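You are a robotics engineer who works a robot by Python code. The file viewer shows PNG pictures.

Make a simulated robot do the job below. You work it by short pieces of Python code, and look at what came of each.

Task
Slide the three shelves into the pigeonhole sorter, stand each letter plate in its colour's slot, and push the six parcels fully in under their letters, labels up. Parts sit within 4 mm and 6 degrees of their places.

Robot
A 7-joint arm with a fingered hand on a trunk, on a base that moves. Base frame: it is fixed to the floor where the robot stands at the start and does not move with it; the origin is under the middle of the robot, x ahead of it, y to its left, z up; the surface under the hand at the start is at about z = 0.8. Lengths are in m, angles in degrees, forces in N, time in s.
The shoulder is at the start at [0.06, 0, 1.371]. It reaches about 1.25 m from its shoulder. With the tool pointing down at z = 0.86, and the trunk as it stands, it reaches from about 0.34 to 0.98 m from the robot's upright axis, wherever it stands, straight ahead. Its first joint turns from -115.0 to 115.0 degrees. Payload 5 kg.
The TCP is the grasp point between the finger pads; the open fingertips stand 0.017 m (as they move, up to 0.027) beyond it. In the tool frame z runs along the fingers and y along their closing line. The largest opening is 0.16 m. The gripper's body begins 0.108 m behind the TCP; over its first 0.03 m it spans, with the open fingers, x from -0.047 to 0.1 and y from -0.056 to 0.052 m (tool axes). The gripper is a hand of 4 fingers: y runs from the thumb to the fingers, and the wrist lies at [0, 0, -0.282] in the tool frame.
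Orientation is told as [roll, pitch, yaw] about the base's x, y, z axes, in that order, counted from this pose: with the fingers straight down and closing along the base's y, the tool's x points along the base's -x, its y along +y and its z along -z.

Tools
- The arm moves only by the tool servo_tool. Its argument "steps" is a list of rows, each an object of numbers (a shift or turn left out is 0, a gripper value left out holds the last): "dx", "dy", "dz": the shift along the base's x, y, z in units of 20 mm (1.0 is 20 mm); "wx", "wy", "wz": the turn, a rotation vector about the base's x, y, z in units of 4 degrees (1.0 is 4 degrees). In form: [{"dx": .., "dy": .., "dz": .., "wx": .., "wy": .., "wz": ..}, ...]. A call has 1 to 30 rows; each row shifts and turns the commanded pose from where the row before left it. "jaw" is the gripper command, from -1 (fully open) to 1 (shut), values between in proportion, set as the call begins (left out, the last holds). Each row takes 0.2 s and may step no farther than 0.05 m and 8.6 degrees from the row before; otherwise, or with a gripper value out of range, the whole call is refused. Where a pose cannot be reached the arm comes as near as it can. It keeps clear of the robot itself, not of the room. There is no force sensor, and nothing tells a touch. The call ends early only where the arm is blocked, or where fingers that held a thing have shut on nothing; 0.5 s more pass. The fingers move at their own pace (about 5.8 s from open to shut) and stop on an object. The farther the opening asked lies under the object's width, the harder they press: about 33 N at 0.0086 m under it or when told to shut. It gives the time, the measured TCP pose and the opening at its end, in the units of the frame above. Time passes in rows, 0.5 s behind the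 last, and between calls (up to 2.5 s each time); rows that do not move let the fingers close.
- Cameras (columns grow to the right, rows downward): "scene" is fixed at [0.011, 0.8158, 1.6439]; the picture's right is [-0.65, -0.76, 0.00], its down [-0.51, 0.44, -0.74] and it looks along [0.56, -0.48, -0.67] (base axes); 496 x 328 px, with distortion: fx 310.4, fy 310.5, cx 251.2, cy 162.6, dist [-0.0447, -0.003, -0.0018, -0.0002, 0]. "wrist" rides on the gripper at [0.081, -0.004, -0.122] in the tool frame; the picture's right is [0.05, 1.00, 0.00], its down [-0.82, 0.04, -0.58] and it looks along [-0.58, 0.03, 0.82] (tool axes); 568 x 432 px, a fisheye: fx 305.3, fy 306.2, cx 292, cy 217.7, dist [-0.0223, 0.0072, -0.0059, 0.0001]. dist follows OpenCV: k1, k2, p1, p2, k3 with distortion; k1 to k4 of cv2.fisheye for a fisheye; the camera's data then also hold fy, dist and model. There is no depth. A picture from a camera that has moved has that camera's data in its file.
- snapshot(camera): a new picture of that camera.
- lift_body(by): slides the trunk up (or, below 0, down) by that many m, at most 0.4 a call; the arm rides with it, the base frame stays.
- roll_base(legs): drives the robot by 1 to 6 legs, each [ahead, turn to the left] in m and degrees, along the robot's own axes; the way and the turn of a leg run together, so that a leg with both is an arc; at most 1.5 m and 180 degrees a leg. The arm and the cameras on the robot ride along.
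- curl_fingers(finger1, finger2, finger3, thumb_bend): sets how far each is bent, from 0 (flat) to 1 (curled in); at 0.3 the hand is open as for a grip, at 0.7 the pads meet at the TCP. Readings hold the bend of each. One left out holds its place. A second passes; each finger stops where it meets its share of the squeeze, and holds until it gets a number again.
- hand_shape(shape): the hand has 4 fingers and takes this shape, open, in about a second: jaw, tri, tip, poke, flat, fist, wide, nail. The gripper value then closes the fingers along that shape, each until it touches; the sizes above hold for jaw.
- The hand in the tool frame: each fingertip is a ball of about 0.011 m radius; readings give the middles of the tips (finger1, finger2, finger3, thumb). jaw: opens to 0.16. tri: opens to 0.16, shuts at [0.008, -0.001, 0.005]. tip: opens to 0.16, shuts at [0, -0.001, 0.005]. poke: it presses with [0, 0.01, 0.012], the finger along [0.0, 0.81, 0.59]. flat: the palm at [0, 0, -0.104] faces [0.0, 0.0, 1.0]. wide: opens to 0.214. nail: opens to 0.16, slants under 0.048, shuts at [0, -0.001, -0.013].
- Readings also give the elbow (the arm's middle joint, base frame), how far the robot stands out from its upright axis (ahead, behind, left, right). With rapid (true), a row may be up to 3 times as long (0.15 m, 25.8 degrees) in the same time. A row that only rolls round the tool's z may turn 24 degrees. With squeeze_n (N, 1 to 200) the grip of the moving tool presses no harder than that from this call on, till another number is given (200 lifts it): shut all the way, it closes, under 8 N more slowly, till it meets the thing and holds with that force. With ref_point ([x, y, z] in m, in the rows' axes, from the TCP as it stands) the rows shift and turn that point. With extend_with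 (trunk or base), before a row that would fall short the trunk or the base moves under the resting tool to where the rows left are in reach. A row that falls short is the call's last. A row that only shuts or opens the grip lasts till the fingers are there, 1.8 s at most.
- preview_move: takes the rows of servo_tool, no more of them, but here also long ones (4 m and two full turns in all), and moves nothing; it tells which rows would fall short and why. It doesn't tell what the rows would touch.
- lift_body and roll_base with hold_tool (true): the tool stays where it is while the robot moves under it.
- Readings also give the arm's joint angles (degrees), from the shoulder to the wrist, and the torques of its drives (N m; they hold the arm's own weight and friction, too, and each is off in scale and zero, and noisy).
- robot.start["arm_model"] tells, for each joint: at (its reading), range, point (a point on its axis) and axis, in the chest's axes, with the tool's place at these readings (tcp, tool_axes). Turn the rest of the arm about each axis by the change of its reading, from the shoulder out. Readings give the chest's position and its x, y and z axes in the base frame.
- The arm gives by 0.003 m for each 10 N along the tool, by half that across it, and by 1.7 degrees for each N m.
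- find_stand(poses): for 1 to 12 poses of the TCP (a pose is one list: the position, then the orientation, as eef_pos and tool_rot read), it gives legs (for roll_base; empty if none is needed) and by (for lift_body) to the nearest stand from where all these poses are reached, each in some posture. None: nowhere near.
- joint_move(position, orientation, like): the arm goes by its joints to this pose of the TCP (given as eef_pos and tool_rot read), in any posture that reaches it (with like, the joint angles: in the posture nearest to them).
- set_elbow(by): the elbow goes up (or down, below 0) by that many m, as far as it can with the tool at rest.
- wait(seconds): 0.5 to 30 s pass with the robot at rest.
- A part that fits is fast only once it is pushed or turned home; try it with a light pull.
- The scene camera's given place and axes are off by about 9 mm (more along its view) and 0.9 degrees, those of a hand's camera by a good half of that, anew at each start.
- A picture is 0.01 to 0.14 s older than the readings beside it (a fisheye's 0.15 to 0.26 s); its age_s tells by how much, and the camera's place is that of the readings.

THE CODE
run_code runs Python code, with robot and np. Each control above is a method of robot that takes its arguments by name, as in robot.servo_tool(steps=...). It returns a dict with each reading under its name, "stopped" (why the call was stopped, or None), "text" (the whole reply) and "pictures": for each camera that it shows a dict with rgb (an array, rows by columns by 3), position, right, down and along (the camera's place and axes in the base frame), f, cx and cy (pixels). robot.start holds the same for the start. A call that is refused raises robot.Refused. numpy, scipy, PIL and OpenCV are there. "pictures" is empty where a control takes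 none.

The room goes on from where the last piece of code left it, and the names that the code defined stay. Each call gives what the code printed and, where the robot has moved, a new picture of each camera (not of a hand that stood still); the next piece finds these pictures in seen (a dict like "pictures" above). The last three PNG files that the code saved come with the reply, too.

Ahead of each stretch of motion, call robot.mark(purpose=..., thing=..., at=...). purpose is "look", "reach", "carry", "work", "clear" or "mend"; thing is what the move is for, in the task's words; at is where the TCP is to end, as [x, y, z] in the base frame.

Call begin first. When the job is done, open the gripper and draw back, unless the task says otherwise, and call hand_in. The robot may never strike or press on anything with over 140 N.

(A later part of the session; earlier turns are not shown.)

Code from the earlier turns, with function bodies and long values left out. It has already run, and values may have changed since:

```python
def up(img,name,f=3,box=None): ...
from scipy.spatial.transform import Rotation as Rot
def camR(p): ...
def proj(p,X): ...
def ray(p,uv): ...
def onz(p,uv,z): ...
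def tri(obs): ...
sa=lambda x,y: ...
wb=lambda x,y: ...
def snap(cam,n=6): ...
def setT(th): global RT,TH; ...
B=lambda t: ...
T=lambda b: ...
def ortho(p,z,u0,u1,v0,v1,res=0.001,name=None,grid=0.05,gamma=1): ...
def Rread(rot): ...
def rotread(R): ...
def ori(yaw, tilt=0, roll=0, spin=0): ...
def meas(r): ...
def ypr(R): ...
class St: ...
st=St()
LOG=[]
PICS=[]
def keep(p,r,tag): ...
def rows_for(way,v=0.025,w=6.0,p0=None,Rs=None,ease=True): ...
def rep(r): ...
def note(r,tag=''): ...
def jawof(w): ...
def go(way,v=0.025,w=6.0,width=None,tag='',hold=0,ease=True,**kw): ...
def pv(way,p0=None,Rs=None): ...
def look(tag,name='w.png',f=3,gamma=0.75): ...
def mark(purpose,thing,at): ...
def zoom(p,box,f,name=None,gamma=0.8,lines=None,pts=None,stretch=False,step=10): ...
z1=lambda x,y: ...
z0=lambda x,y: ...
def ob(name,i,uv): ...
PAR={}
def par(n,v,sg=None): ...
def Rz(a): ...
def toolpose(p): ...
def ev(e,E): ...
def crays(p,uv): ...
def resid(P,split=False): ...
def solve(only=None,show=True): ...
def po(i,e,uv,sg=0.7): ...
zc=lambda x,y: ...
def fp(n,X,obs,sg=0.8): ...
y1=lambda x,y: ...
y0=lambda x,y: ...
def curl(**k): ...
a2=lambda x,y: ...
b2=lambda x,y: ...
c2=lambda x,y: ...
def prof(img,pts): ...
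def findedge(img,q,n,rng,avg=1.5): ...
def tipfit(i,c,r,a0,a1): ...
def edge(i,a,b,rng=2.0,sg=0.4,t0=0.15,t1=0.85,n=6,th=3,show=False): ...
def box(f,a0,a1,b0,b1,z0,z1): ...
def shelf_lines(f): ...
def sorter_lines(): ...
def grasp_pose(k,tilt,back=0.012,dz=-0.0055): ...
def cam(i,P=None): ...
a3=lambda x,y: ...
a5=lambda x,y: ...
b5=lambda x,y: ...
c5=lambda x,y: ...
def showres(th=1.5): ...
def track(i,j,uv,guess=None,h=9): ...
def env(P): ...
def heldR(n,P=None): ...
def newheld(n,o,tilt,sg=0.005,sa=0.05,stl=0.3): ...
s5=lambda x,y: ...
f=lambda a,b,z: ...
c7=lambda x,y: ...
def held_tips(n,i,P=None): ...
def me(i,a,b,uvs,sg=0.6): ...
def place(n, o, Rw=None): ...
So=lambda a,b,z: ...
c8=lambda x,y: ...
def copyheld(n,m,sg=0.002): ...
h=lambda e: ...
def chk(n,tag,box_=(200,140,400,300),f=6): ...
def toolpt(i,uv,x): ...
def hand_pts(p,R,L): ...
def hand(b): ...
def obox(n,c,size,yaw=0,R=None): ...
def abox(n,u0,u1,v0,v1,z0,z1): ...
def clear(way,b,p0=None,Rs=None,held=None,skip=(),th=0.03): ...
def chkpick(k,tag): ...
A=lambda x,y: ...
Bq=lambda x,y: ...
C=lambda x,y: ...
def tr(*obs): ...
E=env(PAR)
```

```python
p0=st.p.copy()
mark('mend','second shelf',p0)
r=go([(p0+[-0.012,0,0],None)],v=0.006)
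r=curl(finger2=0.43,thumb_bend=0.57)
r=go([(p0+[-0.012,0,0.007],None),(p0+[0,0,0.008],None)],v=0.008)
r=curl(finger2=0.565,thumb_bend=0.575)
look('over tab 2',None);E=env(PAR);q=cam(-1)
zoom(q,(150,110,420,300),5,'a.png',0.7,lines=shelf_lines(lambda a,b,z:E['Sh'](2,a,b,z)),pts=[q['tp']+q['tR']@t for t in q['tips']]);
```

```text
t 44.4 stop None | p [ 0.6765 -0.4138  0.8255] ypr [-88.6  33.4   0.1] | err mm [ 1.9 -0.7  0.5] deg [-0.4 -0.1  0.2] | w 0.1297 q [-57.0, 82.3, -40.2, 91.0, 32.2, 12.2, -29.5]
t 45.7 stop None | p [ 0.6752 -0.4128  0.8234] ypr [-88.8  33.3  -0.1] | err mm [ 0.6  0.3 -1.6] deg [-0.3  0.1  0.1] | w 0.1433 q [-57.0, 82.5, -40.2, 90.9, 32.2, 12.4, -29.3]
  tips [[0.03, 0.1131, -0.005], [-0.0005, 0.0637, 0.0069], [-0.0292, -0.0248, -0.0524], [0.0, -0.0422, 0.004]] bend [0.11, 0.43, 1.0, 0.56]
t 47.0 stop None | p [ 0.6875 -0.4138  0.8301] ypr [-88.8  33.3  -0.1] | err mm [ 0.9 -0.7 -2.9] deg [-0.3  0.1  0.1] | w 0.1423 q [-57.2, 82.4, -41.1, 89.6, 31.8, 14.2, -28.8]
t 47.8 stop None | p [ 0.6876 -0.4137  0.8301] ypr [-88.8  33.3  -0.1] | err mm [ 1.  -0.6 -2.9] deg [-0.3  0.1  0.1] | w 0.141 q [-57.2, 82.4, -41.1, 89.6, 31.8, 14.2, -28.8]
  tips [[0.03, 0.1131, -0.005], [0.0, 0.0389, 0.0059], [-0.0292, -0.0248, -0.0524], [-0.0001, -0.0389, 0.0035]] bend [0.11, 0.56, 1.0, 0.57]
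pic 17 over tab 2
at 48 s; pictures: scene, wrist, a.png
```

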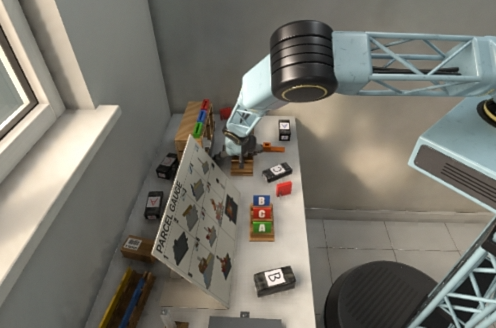

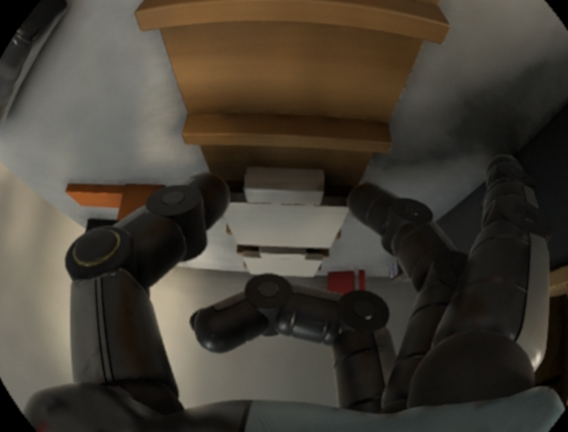

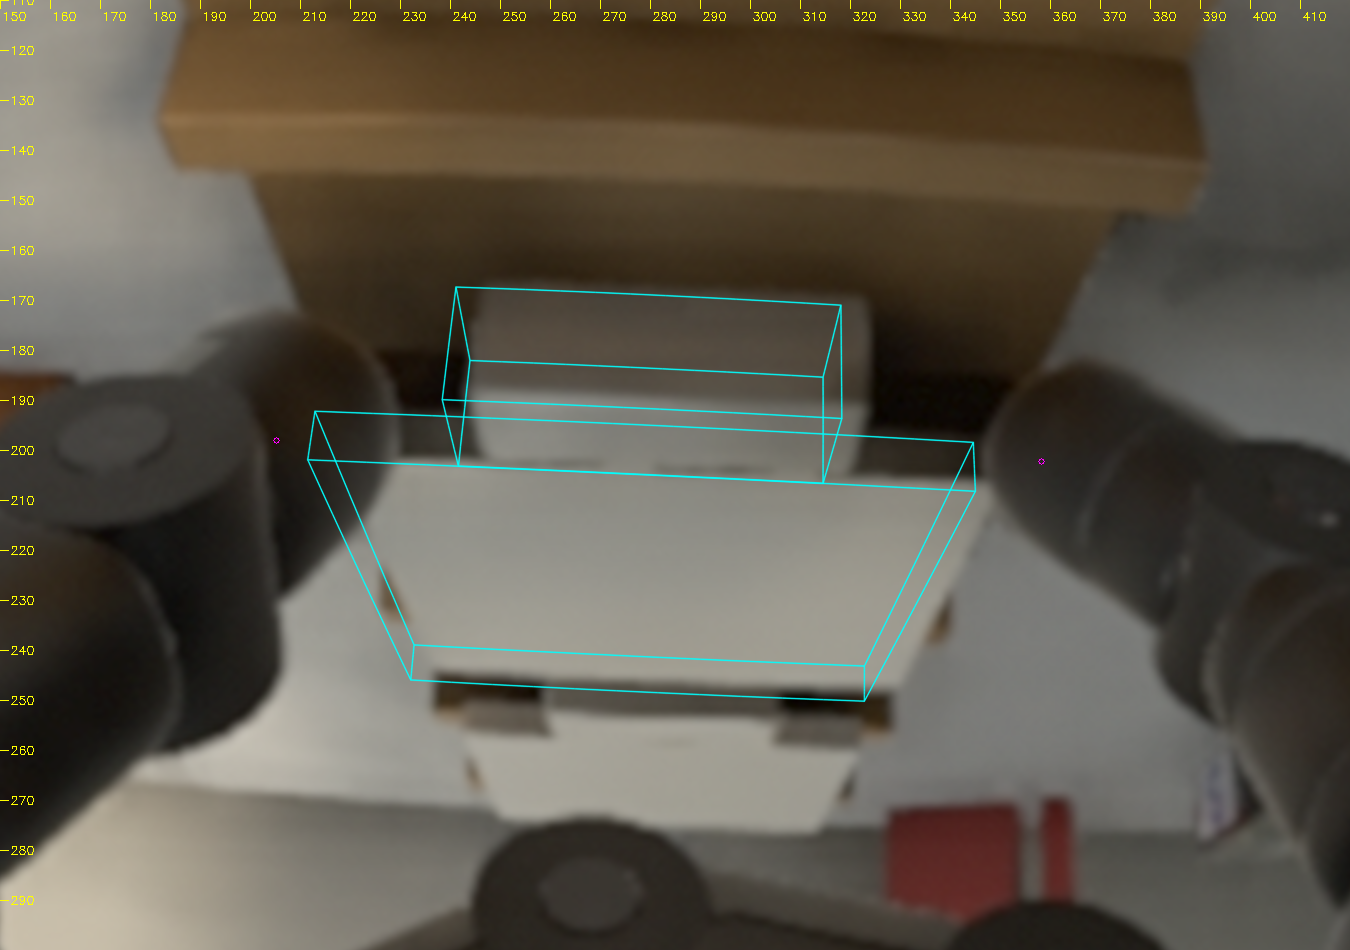

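```python
tgt=np.array([st.p[0]+0.0005,st.p[1]-0.002,0.8255])
mark('reach','second shelf',tgt)
r=go([(tgt,None)],v=0.006)
r=curl(finger2=0.74,thumb_bend=0.68)
r=robot.wait(seconds=0.8);note(r);print(r['fingertips'],r['bend'])
chkpick(2,'gripped shelf 2')
```

```text
t 48.7 stop None | p [ 0.6881 -0.4149  0.8254] ypr [-88.8  33.3  -0.1] | err mm [ 1.   0.1 -0.1] deg [-0.3  0.1  0.1] | w 0.141 q [-56.9, 83.0, -41.0, 89.0, 31.8, 14.1, -28.6]
t 49.7 stop None | p [ 0.6861 -0.4154  0.8272] ypr [-88.9  33.4   0.3] | err mm [-0.9 -0.3  1.7] deg [-0.4 -0.3  0. ] | w 0.1246 q [-57.0, 82.7, -40.9, 89.5, 31.9, 13.6, -28.6]
  tips [[0.03, 0.1131, -0.005], [-0.0004, 0.0392, 0.0096], [-0.0292, -0.0248, -0.0524], [0.0009, -0.0215, 0.0071]] bend [0.11, 0.55, 1.0, 0.68]
t 50.5 stop None | p [ 0.6861 -0.4153  0.8273] ypr [-88.8  33.4   0.4] | err mm [-1.  -0.2  1.8] deg [-0.4 -0.4  0.1] | w 0.1245 q [-57.0, 82.7, -40.8, 89.5, 31.9, 13.5, -28.6]
[[0.03, 0.1131, -0.005], [-0.0004, 0.0392, 0.0096], [-0.0292, -0.0248, -0.0524], [0.0009, -0.0215, 0.0071]] [0.11, 0.55, 1.0, 0.68]
pic 18 gripped shelf 2
[array([ 0.1127,  0.0449, -0.0079]), array([ 0.0394,  0.01  , -0.0039]), array([-0.0252,  0.0188,  0.0633]), array([-0.0213,  0.0113, -0.0029])]
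at 51 s; pictures: scene, wrist, a.png
```

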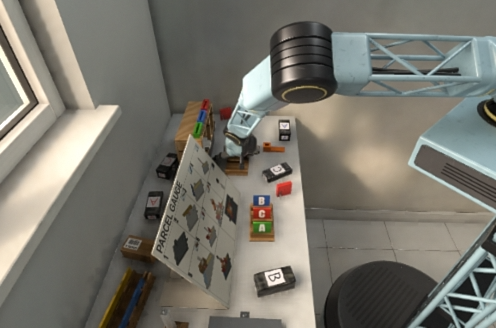

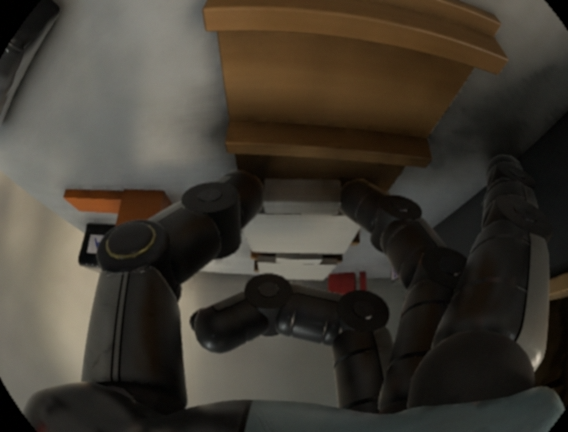

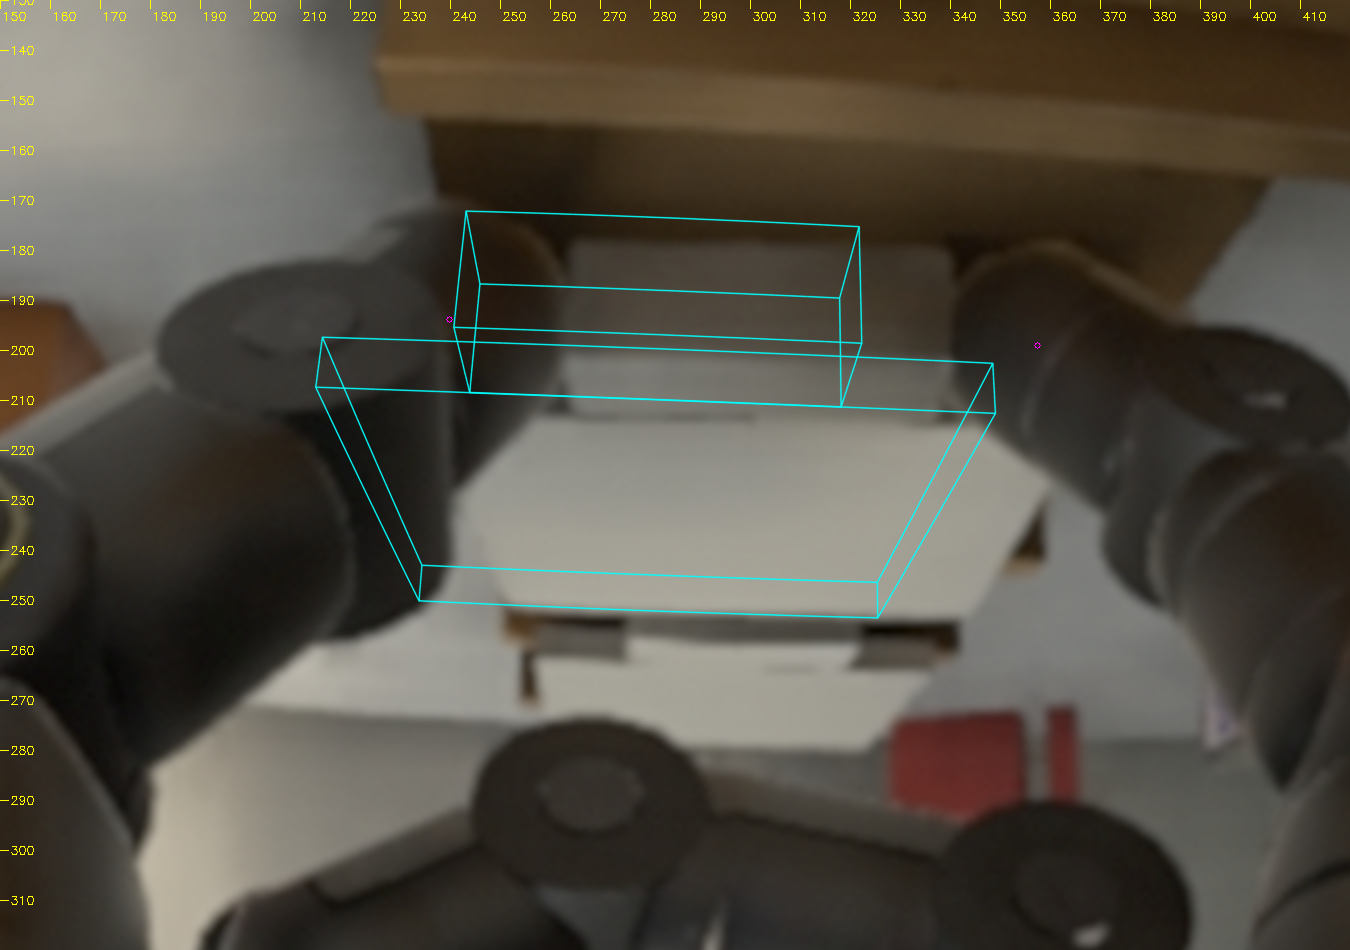

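```python
p0=st.p.copy()
mark('mend','second shelf',p0+[-0.018,0,0.007])
r=go([(p0+[-0.018,0,0],None),(p0+[-0.018,0,0.007],None)],v=0.006,squeeze_n=33);print(r['fingertips'],r['bend'])
r=curl(finger2=0.78)
chkpick(2,'tight shelf 2')
```

```text
t 52.2 stop None | p [ 0.6683 -0.4143  0.8327] ypr [-88.7  33.2  -0.2] | err mm [-0.7  0.7  0.2] deg [-0.2  0.2  0.2] | w 0.1218 q [-56.6, 81.0, -39.8, 92.6, 31.3, 11.5, -29.7]
[[0.03, 0.1131, -0.005], [-0.0002, 0.0402, 0.0105], [-0.0292, -0.0248, -0.0524], [-0.0009, -0.0194, 0.0067]] [0.11, 0.55, 1.0, 0.69]
t 53.1 stop None | p [ 0.6683 -0.4143  0.8328] ypr [-88.7  33.3  -0.2] | err mm [-0.7  0.7  0.3] deg [-0.3  0.2  0.2] | w 0.1236 q [-56.6, 81.1, -39.8, 92.6, 31.3, 11.6, -29.6]
  tips [[0.03, 0.1131, -0.005], [-0.0005, 0.0369, 0.0092], [-0.0292, -0.0248, -0.0524], [-0.0001, -0.0211, 0.0069]] bend [0.11, 0.56, 1.0, 0.69]
pic 19 tight shelf 2
[array([ 0.0949,  0.046 , -0.0029]), array([0.0194, 0.0111, 0.0021]), array([-0.0423,  0.0195,  0.0695]), array([-0.0386,  0.0114,  0.004 ])]
at 53 s; pictures: scene, wrist, a.png
```

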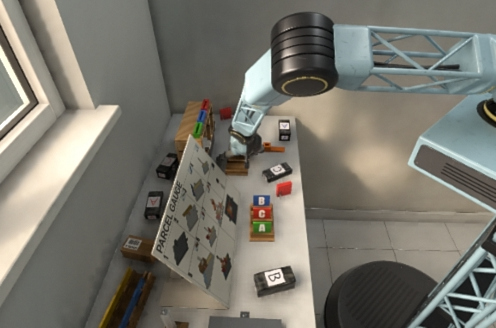

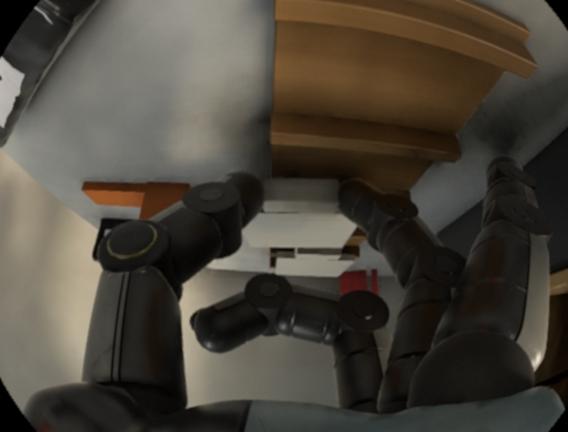

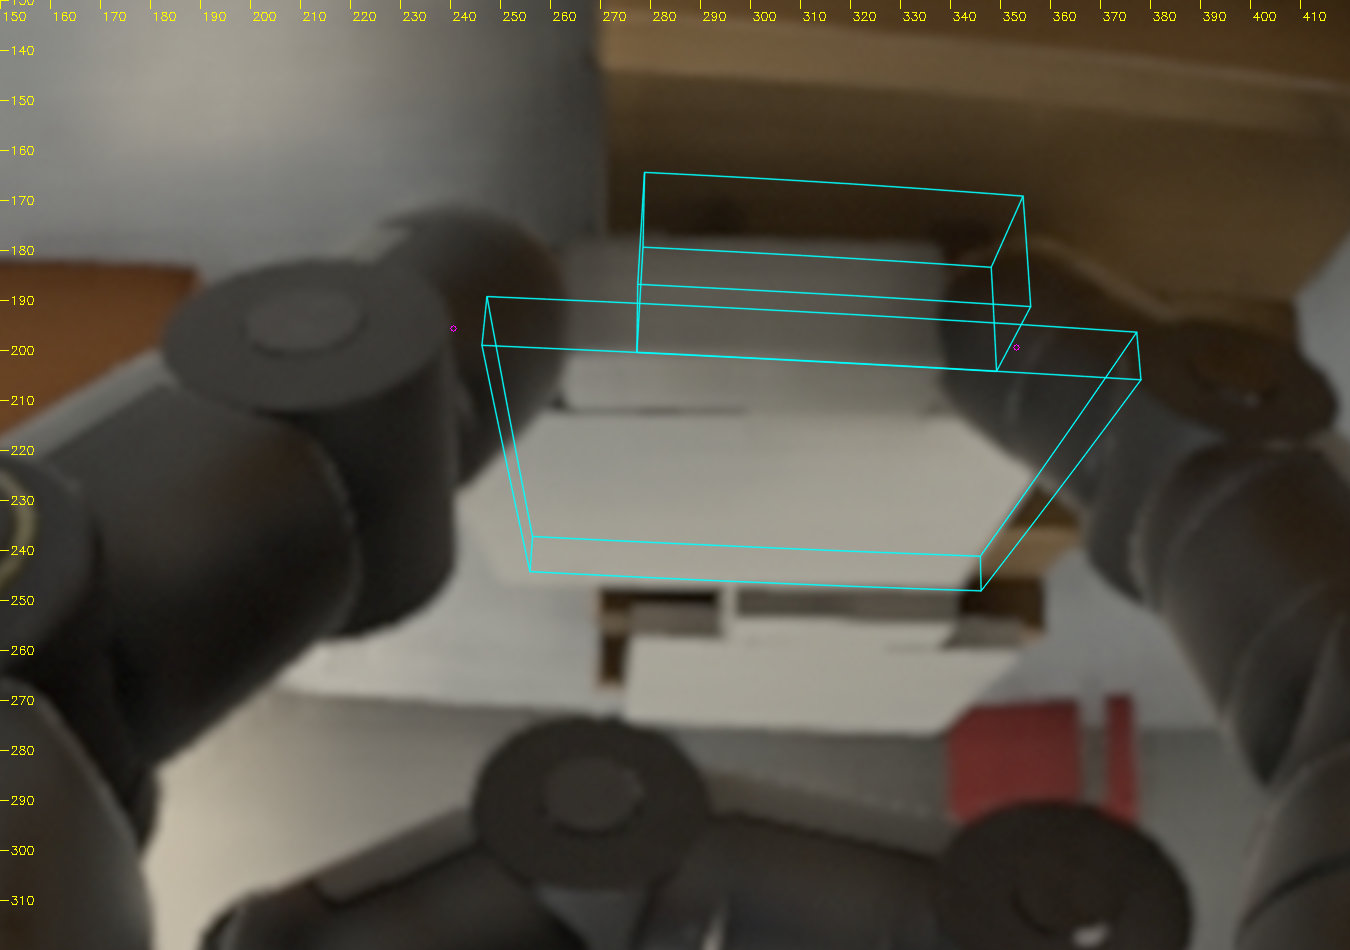

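```python
newheld('H4',np.array([0,0.009,0.008])+ori(0,41).T@[0.0115,0,0.004],41,sg=0.002,sa=0.2);PAR['H4r']=-0.03;PAR['H4w']=-0.02
def heldpts(n,a0,a1,b0,b1,z0,z1):
    g_=np.array([[a,b,z] for a in np.linspace(a0,a1,5) for b in np.linspace(b0,b1,3) for z in(z0,z1)]);return g_@heldR(n).T+[PAR[n+k] for k in'xyz']
tp,R=place('H4',So(-PAR['sl']-0.016,0,PAR['zg']+0.003));print(tp,ypr(R))
way=[(st.p+[0,0,0.03],None),([0.67,-0.412,0.90],ori(-75,35)),(tp,R)]
clear(way,[.11,.56,1,.66],held=heldpts('H4',0,.086,-.037,.037,-.006,0))
mark('carry','second shelf',tp)
r=go(way,v=0.016,w=5,hold=3);print(r['fingertips'],r['bend'])
chk('H4','shelf 2 at groove',(220,160,380,280),8)
```

```text
[ 0.698  -0.4107  0.9512] [ 1.2053 41.0344  1.7185]
clear: rack-held 5@0%, rail3-held 6@0%, rail2-held 6@0%, table-held 10@0%, sorter-held 12@86%, rail1-th.2.5 19@0%, tab1-held 23@100%
t 58.0 stop None | p [ 0.6967 -0.4107  0.9497] ypr [ 1.1 41.1  2. ] | err mm [-1.3 -0.  -1.5] deg [ 0.2 -0.1 -0.1] | w 0.1236 q [-15.9, 58.7, -10.0, 107.5, -57.9, -38.0, -61.4]
[[0.03, 0.1131, -0.005], [-0.0005, 0.0369, 0.0092], [-0.0292, -0.0248, -0.0524], [-0.0001, -0.0211, 0.0069]] [0.11, 0.56, 1.0, 0.69]
pic 20 shelf 2 at groove
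[array([ 0.7993, -0.4375,  0.9449]), array([ 0.7993, -0.3635,  0.9452])]
at 58 s; pictures: scene, wrist, a.png, b.png
```

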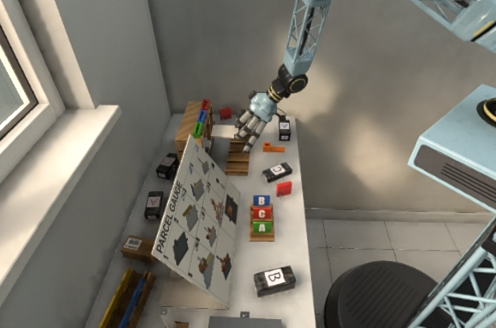

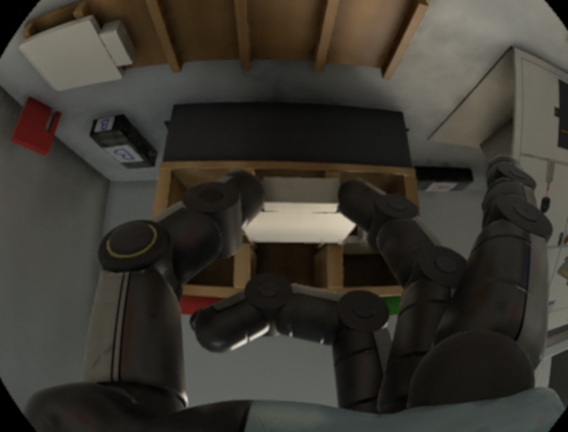

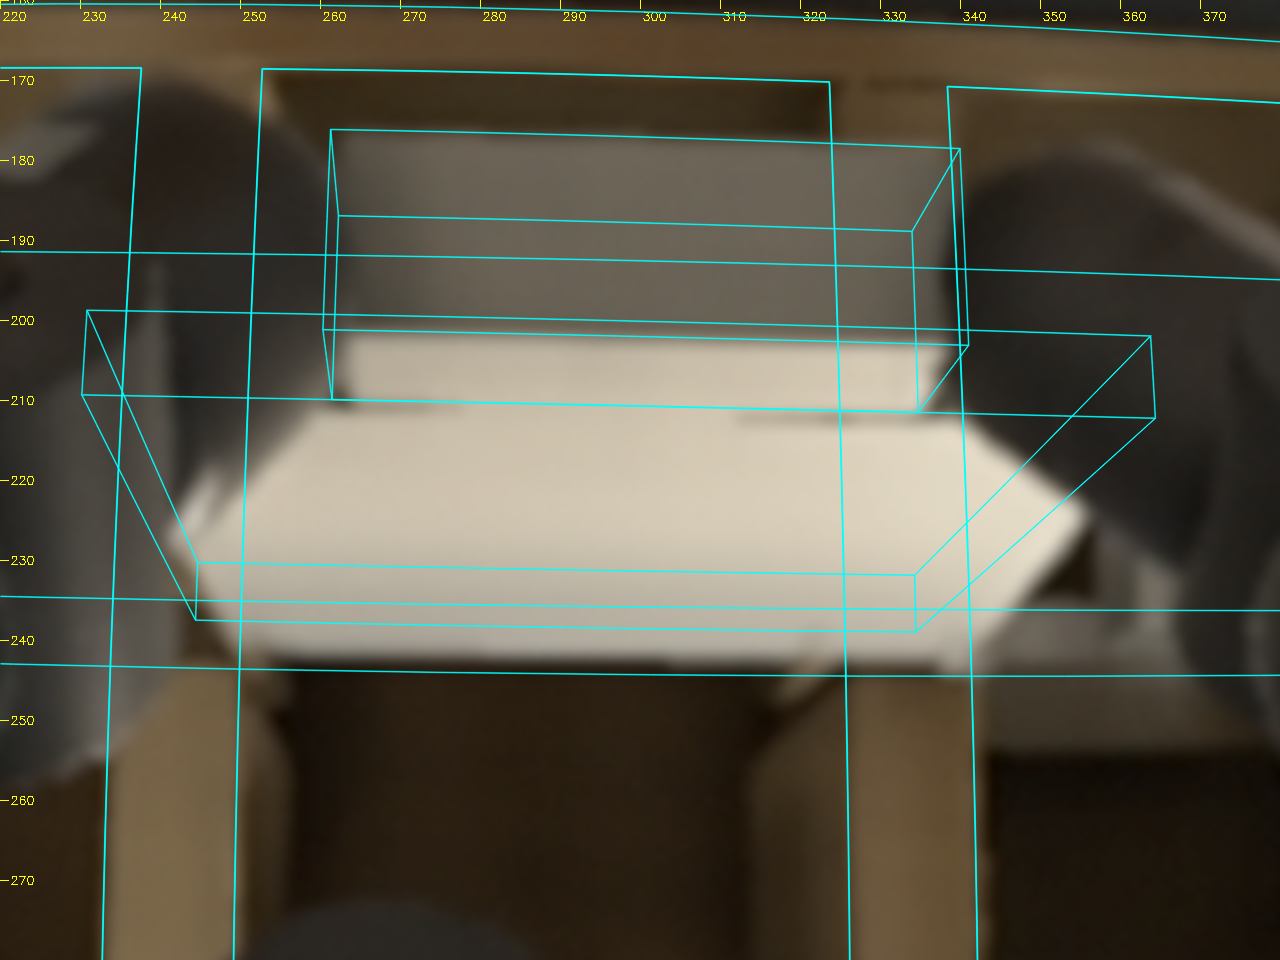

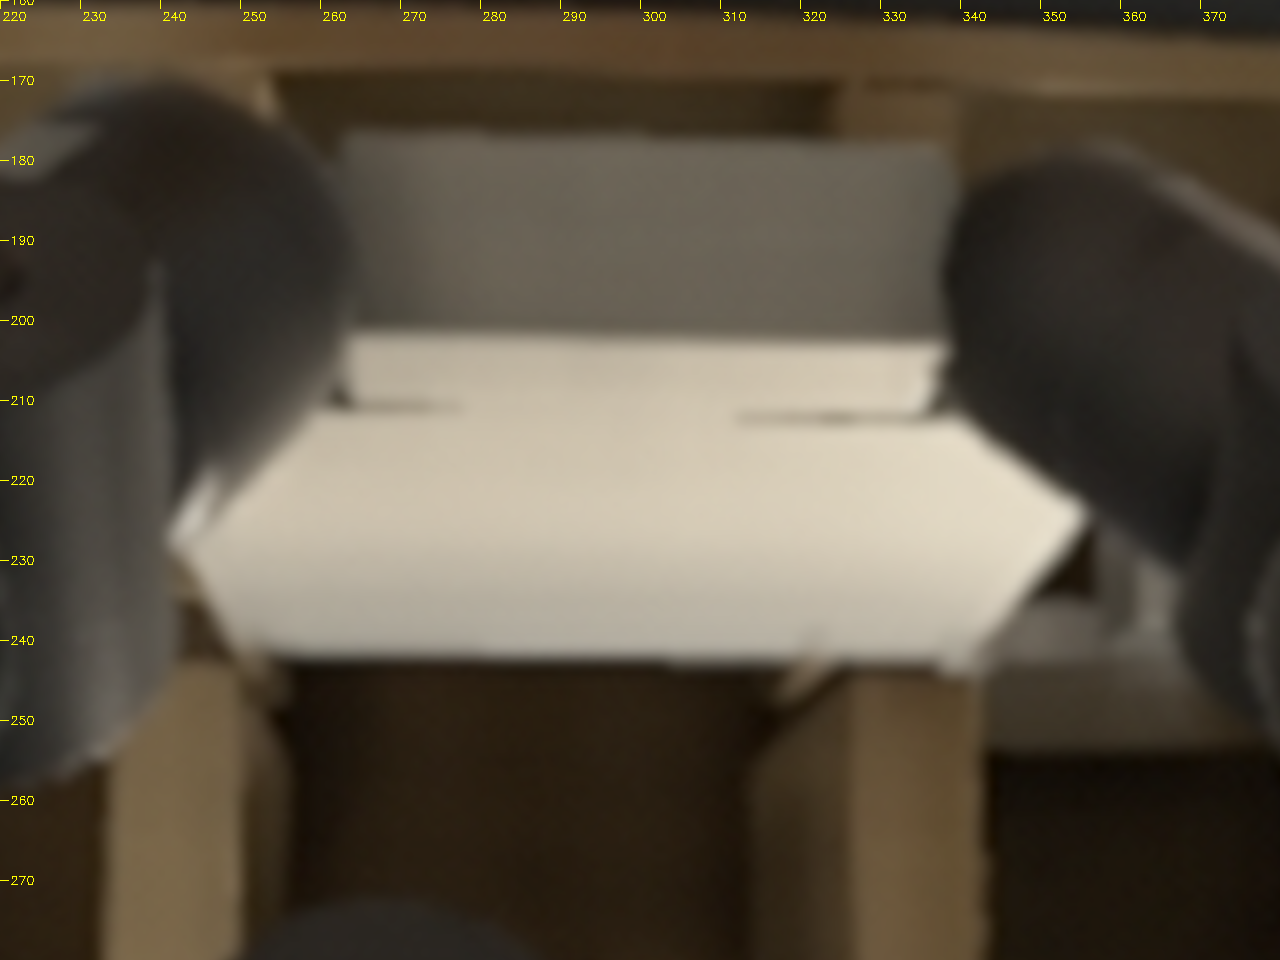

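```python
cz=lambda x,y:np.array([220+x/8,160+y/8])
def nz(i): return lambda k:k.startswith('n%d'%i) and not k[len('n%d'%i)].isdigit()
def align(i,c,extra=()):
    m='%g*pit'%c
    for a,b,t0,t1 in [('So(0,-W,z1)','So(0,W,z1)',.1,.9),('So(0,%s-0.025,z2)'%m,'So(0,%s+0.03,z2)'%m,.05,.95),('So(0,%s+pit/2-wt/2,zg)'%m,'So(0,%s+pit/2-wt/2,z3)'%m,.25,.75),('So(0,%s-pit/2+wt/2,zg)'%m,'So(0,%s-pit/2+wt/2,z3)'%m,.25,.7)]+list(extra): edge(i,a,b,t0=t0,t1=t1,rng=3,th=2,show=True)
i=20;h=lambda e:"Hd('H4',20,%s)"%e
me(i,h('-tl,-tw,0'),h('-tl,tw,0'),[cz(360,331),cz(930,342)]);me(i,h('-tl,-tw,-th'),h('-tl,tw,-th'),[cz(360,131),cz(930,143)])
me(i,h('sl-0.005,-tw,0'),h('sl-0.005,tw,0'),[cz(300,659),cz(620,662),cz(900,664)],0.4);me(i,h('0,sw,0'),h('sl,sw,0'),[cz(1084,522),cz(1025,600)]);me(i,h('0,-sw,0'),h('sl,-sw,0'),[cz(200,585),cz(234,648)])
po(i,h('0,-tw,0'),cz(348,408),1);po(i,h('0,tw,0'),cz(930,418),1)
align(i,0,[('So(0,pit/2+wt/2,zg)','So(0,pit/2+wt/2,z3)',.35,.8),('So(0,-pit/2-wt/2,zg)','So(0,-pit/2-wt/2,z3)',.35,.8)])
solve(lambda k:k[:2]=='H4' or nz(20)(k));print(held_tips('H4',20))
def offs(i):
    q=cam(i);return q['tp']-q['cp'],q['tR']@q['cR'].T
dp,dR=offs(20);print(dp,Rot.from_matrix(dR).as_rotvec(degrees=True))
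tp,R=place('H4',So(-PAR['sl']-0.001,0,PAR['zg']+0.003));print(tp,ypr(R))
tp=tp-dp;R=dR.T@R
r=go([(tp-[0.005,0,0],R),(tp,R)],v=0.005,w=3,hold=1)
chk('H4','shelf 2 at mouth',(220,160,380,280),8)
```

```text
So(0,-W,z1) So(0,W,z1) [ 0.  -0.1 -0.2 -0.1  0.1  0.2]
So(0,0*pit-0.025,z2) So(0,0*pit+0.03,z2) [-0.1 -0.5 -0.7  0.1  0.1 -0.2]
So(0,0*pit+pit/2-wt/2,zg) So(0,0*pit+pit/2-wt/2,z3) [-0.6 -0.5 -0.4 -0.3 -0.3 -0.7]
So(0,0*pit-pit/2+wt/2,zg) So(0,0*pit-pit/2+wt/2,z3) [-2.8 -0.7 -0.6 -0.5 -0.8 -0.8]
So(0,pit/2+wt/2,zg) So(0,pit/2+wt/2,z3) [-1.  -0.9 -0.7 -1.2 -0.9 -1.2]
So(0,-pit/2-wt/2,zg) So(0,-pit/2-wt/2,z3) [-0.8 -0.4 -0.4 -0.5 -0.2 -0.1]
rms 0.65 H4x -0.0122±0.6; H4y 0.0098±0.4; H4z 0.0130±0.9; H4t 0.6680±3.5; H4w 0.0287±7.8; H4r -0.0248±5.6
[array([-0.0107,  0.0275, -0.0036]), array([-0.0141, -0.0305, -0.0035])]
[-0.0009  0.0003 -0.0015] [ 0.2267 -0.0683 -0.1318]
[ 0.7117 -0.4107  0.9518] [-1.5881 38.2346  1.4195]
t 59.1 stop None | p [ 0.7116 -0.4102  0.9519] ypr [-1.3 38.4  1.4] | err mm [-1.1  0.7 -1.4] deg [ 0.2 -0.2  0.2] | w 0.1236 q [-17.5, 58.1, -9.4, 105.7, -58.0, -32.6, -57.6]
pic 21 shelf 2 at mouth
[array([ 0.816 , -0.437 ,  0.9474]), array([ 0.8155, -0.363 ,  0.9473])]
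at 59 s; pictures: scene, wrist, a.png, b.png
```

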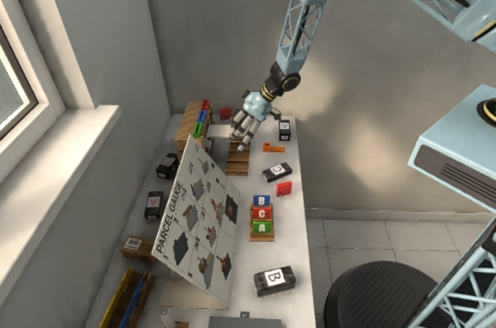

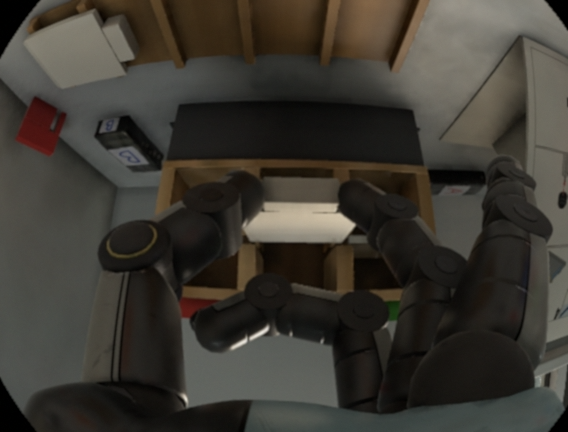

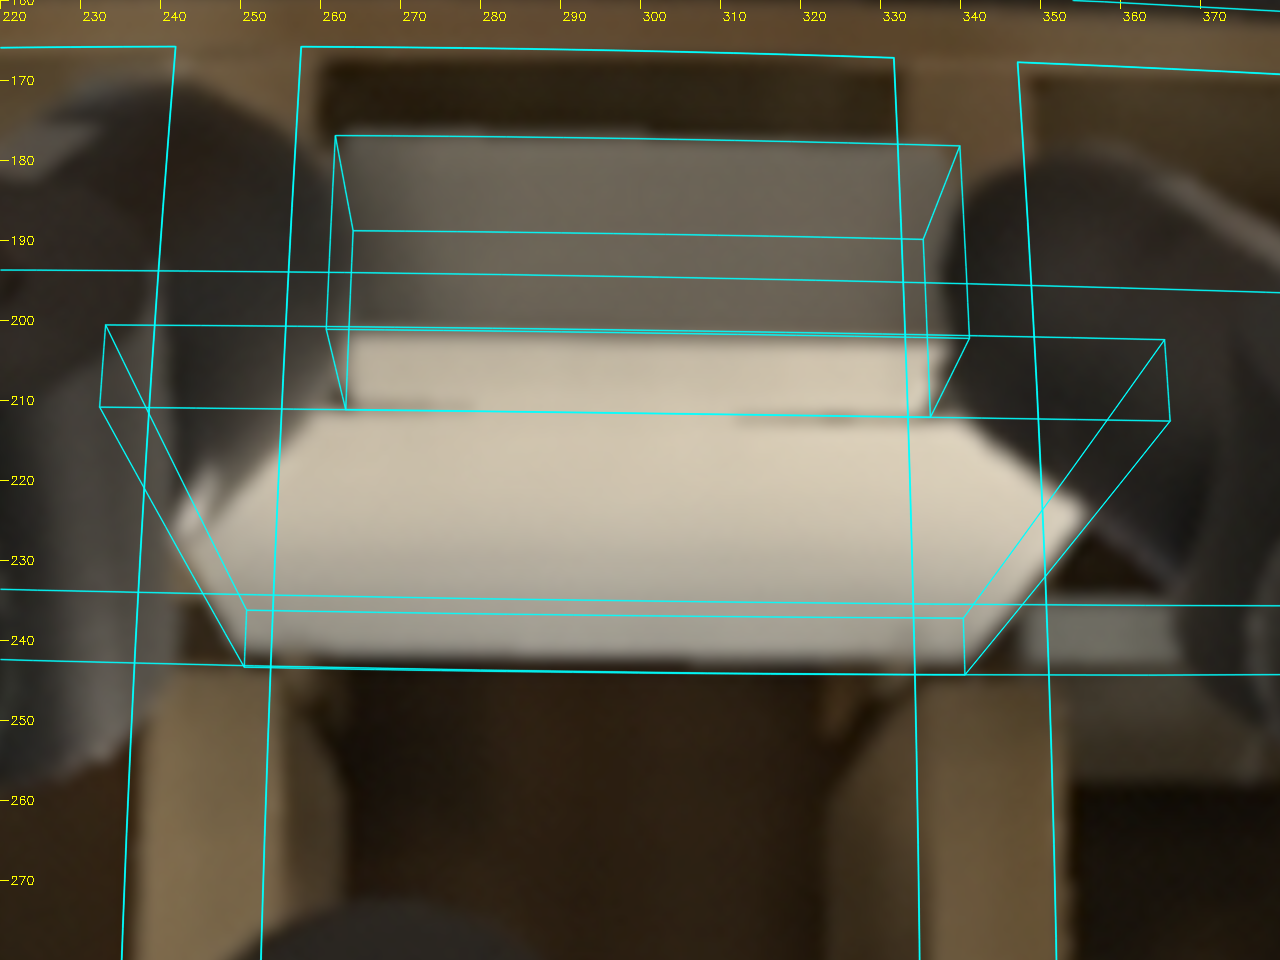

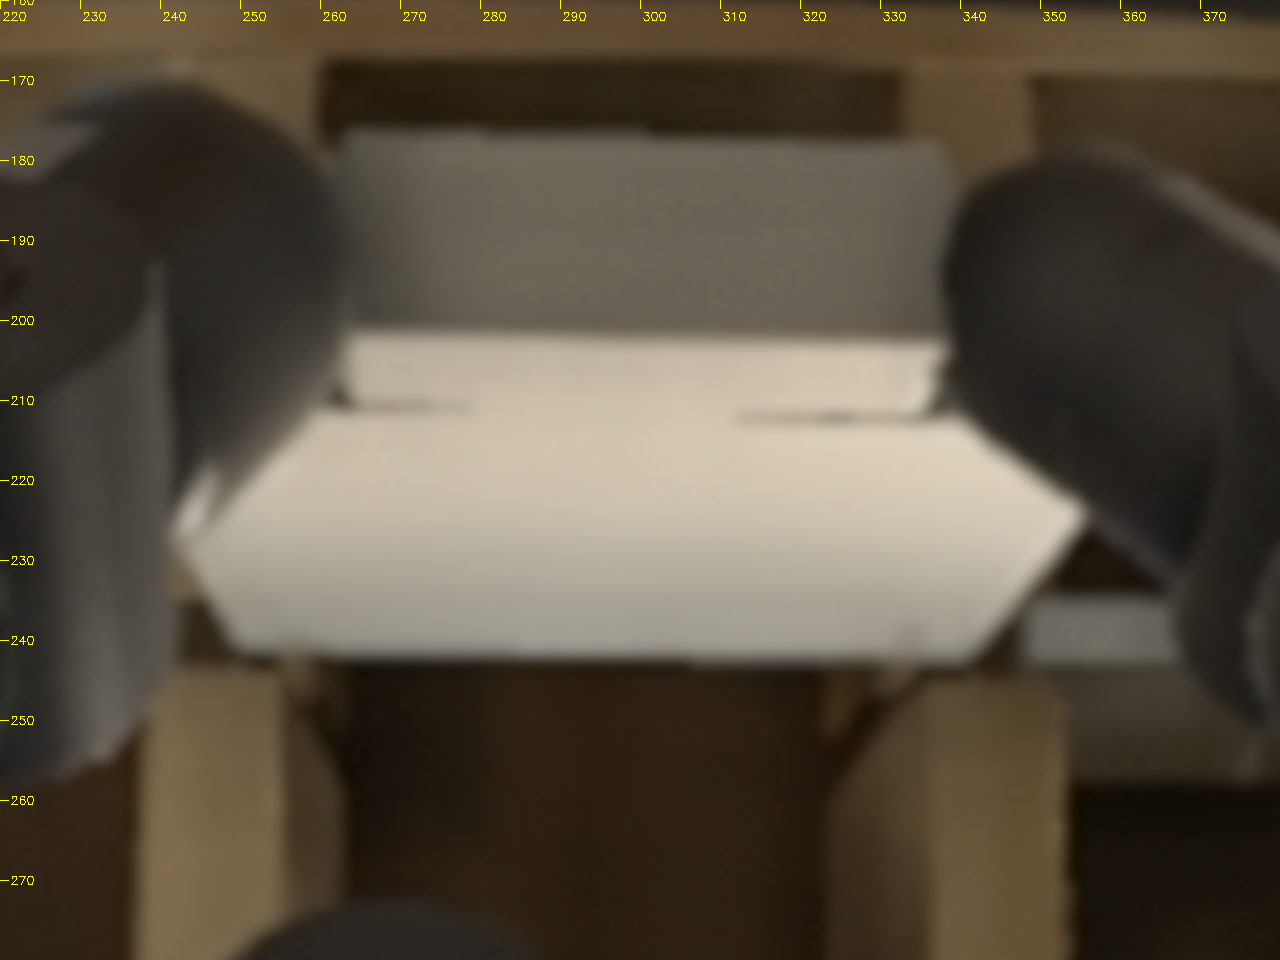

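```python
p0=st.p.copy();mark('work','second shelf',p0+[0.089,0,0])
clear([(p0+[0.084,0,-0.001],None)],[.11,.56,1,.66])
r=go([(p0+[0.016,0,-0.0003],None)],v=0.005)
if abs(meas(r)[0][0]-st.p[0])<0.0035:
    r=go([(p0+[0.089,0,-0.0005],None)],v=0.008,hold=1)
print(r['fingertips'],r['joint torques'])
chk('H4','shelf 2 home',(170,100,430,320),5)
```

```text
clear: sorter-f2.3.0 3@100%, tab1-f2.2.2 12@100%, slots-f3.2.0 14@100%
t 60.4 stop None | p [ 0.7305 -0.4107  0.9517] ypr [-1.2 38.4  1.3] | err mm [ 1.9  0.2 -1.3] deg [ 0.1 -0.2  0.2] | w 0.1236 q [-17.6, 58.6, -8.7, 103.7, -59.3, -31.1, -55.8]
t 63.0 stop None | p [ 0.7966 -0.4113  0.9525] ypr [-1.7 38.   1.3] | err mm [-5.1 -0.4 -0.3] deg [ 0.2  0.2 -0.2] | w 0.1225 q [-17.9, 61.1, -5.1, 94.4, -66.8, -24.3, -45.8]
[[0.03, 0.1131, -0.005], [0.0, 0.0376, 0.0103], [-0.0292, -0.0248, -0.0524], [-0.0004, -0.0198, 0.0071]] [-2.61, -63.01, 2.17, -18.58, 0.93, -2.74, 0.23]
pic 22 shelf 2 home
[array([ 0.9003, -0.4388,  0.9471]), array([ 0.9003, -0.3648,  0.9469])]
at 63 s; pictures: scene, wrist, a.png, b.png
```

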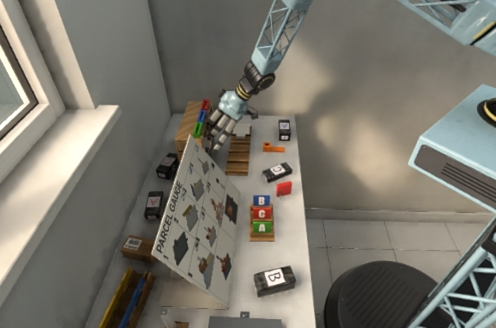

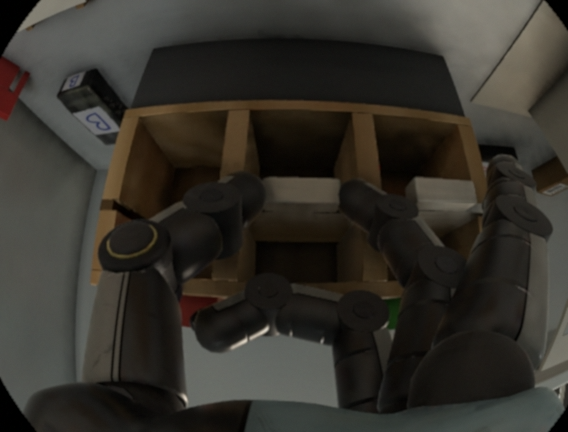

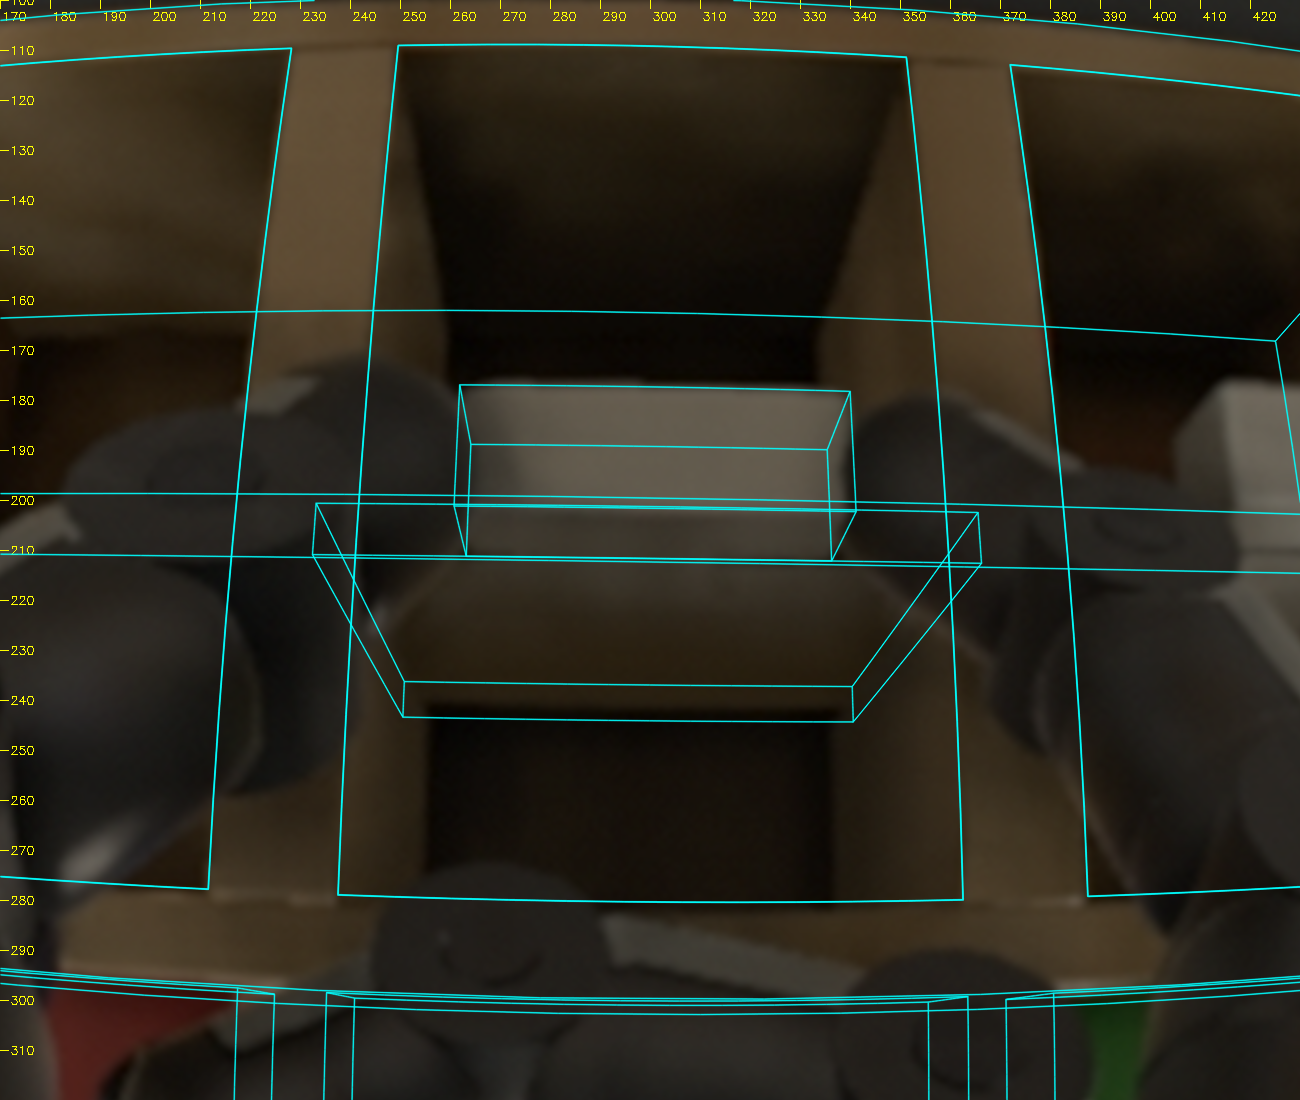

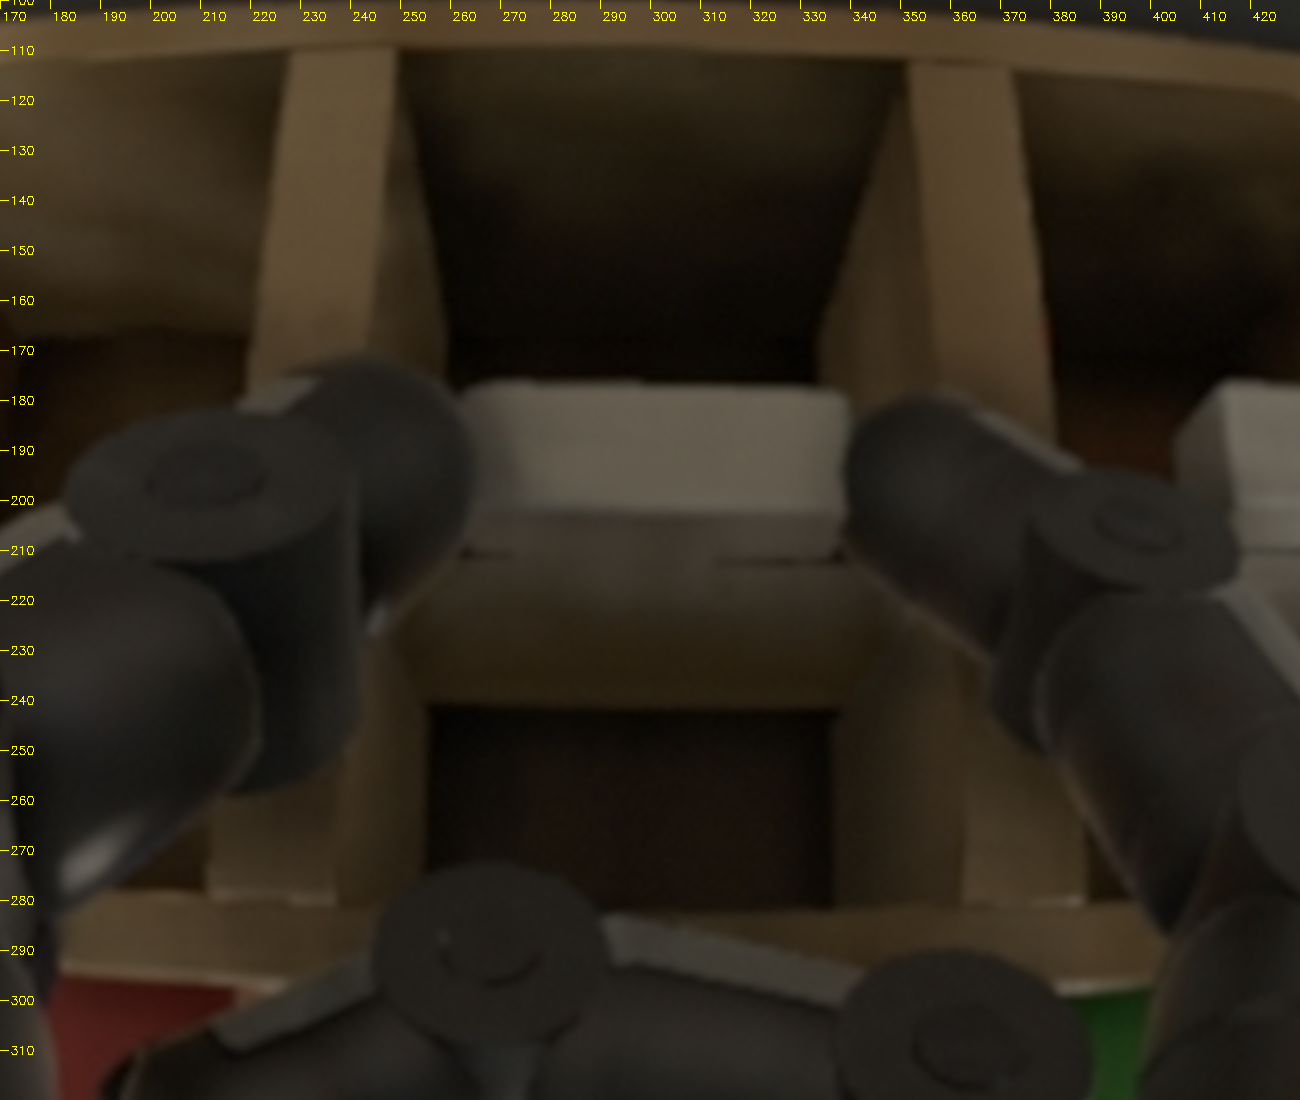

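```python
par('s4u',0.703);par('s4v',-0.549);par('s4y',0.0,0.1)
E=env(PAR)
zoom(cam(20),(10,0,150,100),9,'a.png',lines=shelf_lines(lambda a,b,z:E['Sh'](4,a,b,z)))
zoom(cam(21),(10,0,150,100),9,'b.png')
S5=snap('scene');zoom(cam(S5),(215,110,265,185),14,'s.png',lines=shelf_lines(lambda a,b,z:E['Sh'](4,a,b,z)));
```

```text
at 63 s; pictures: a.png, b.png, s.png
```

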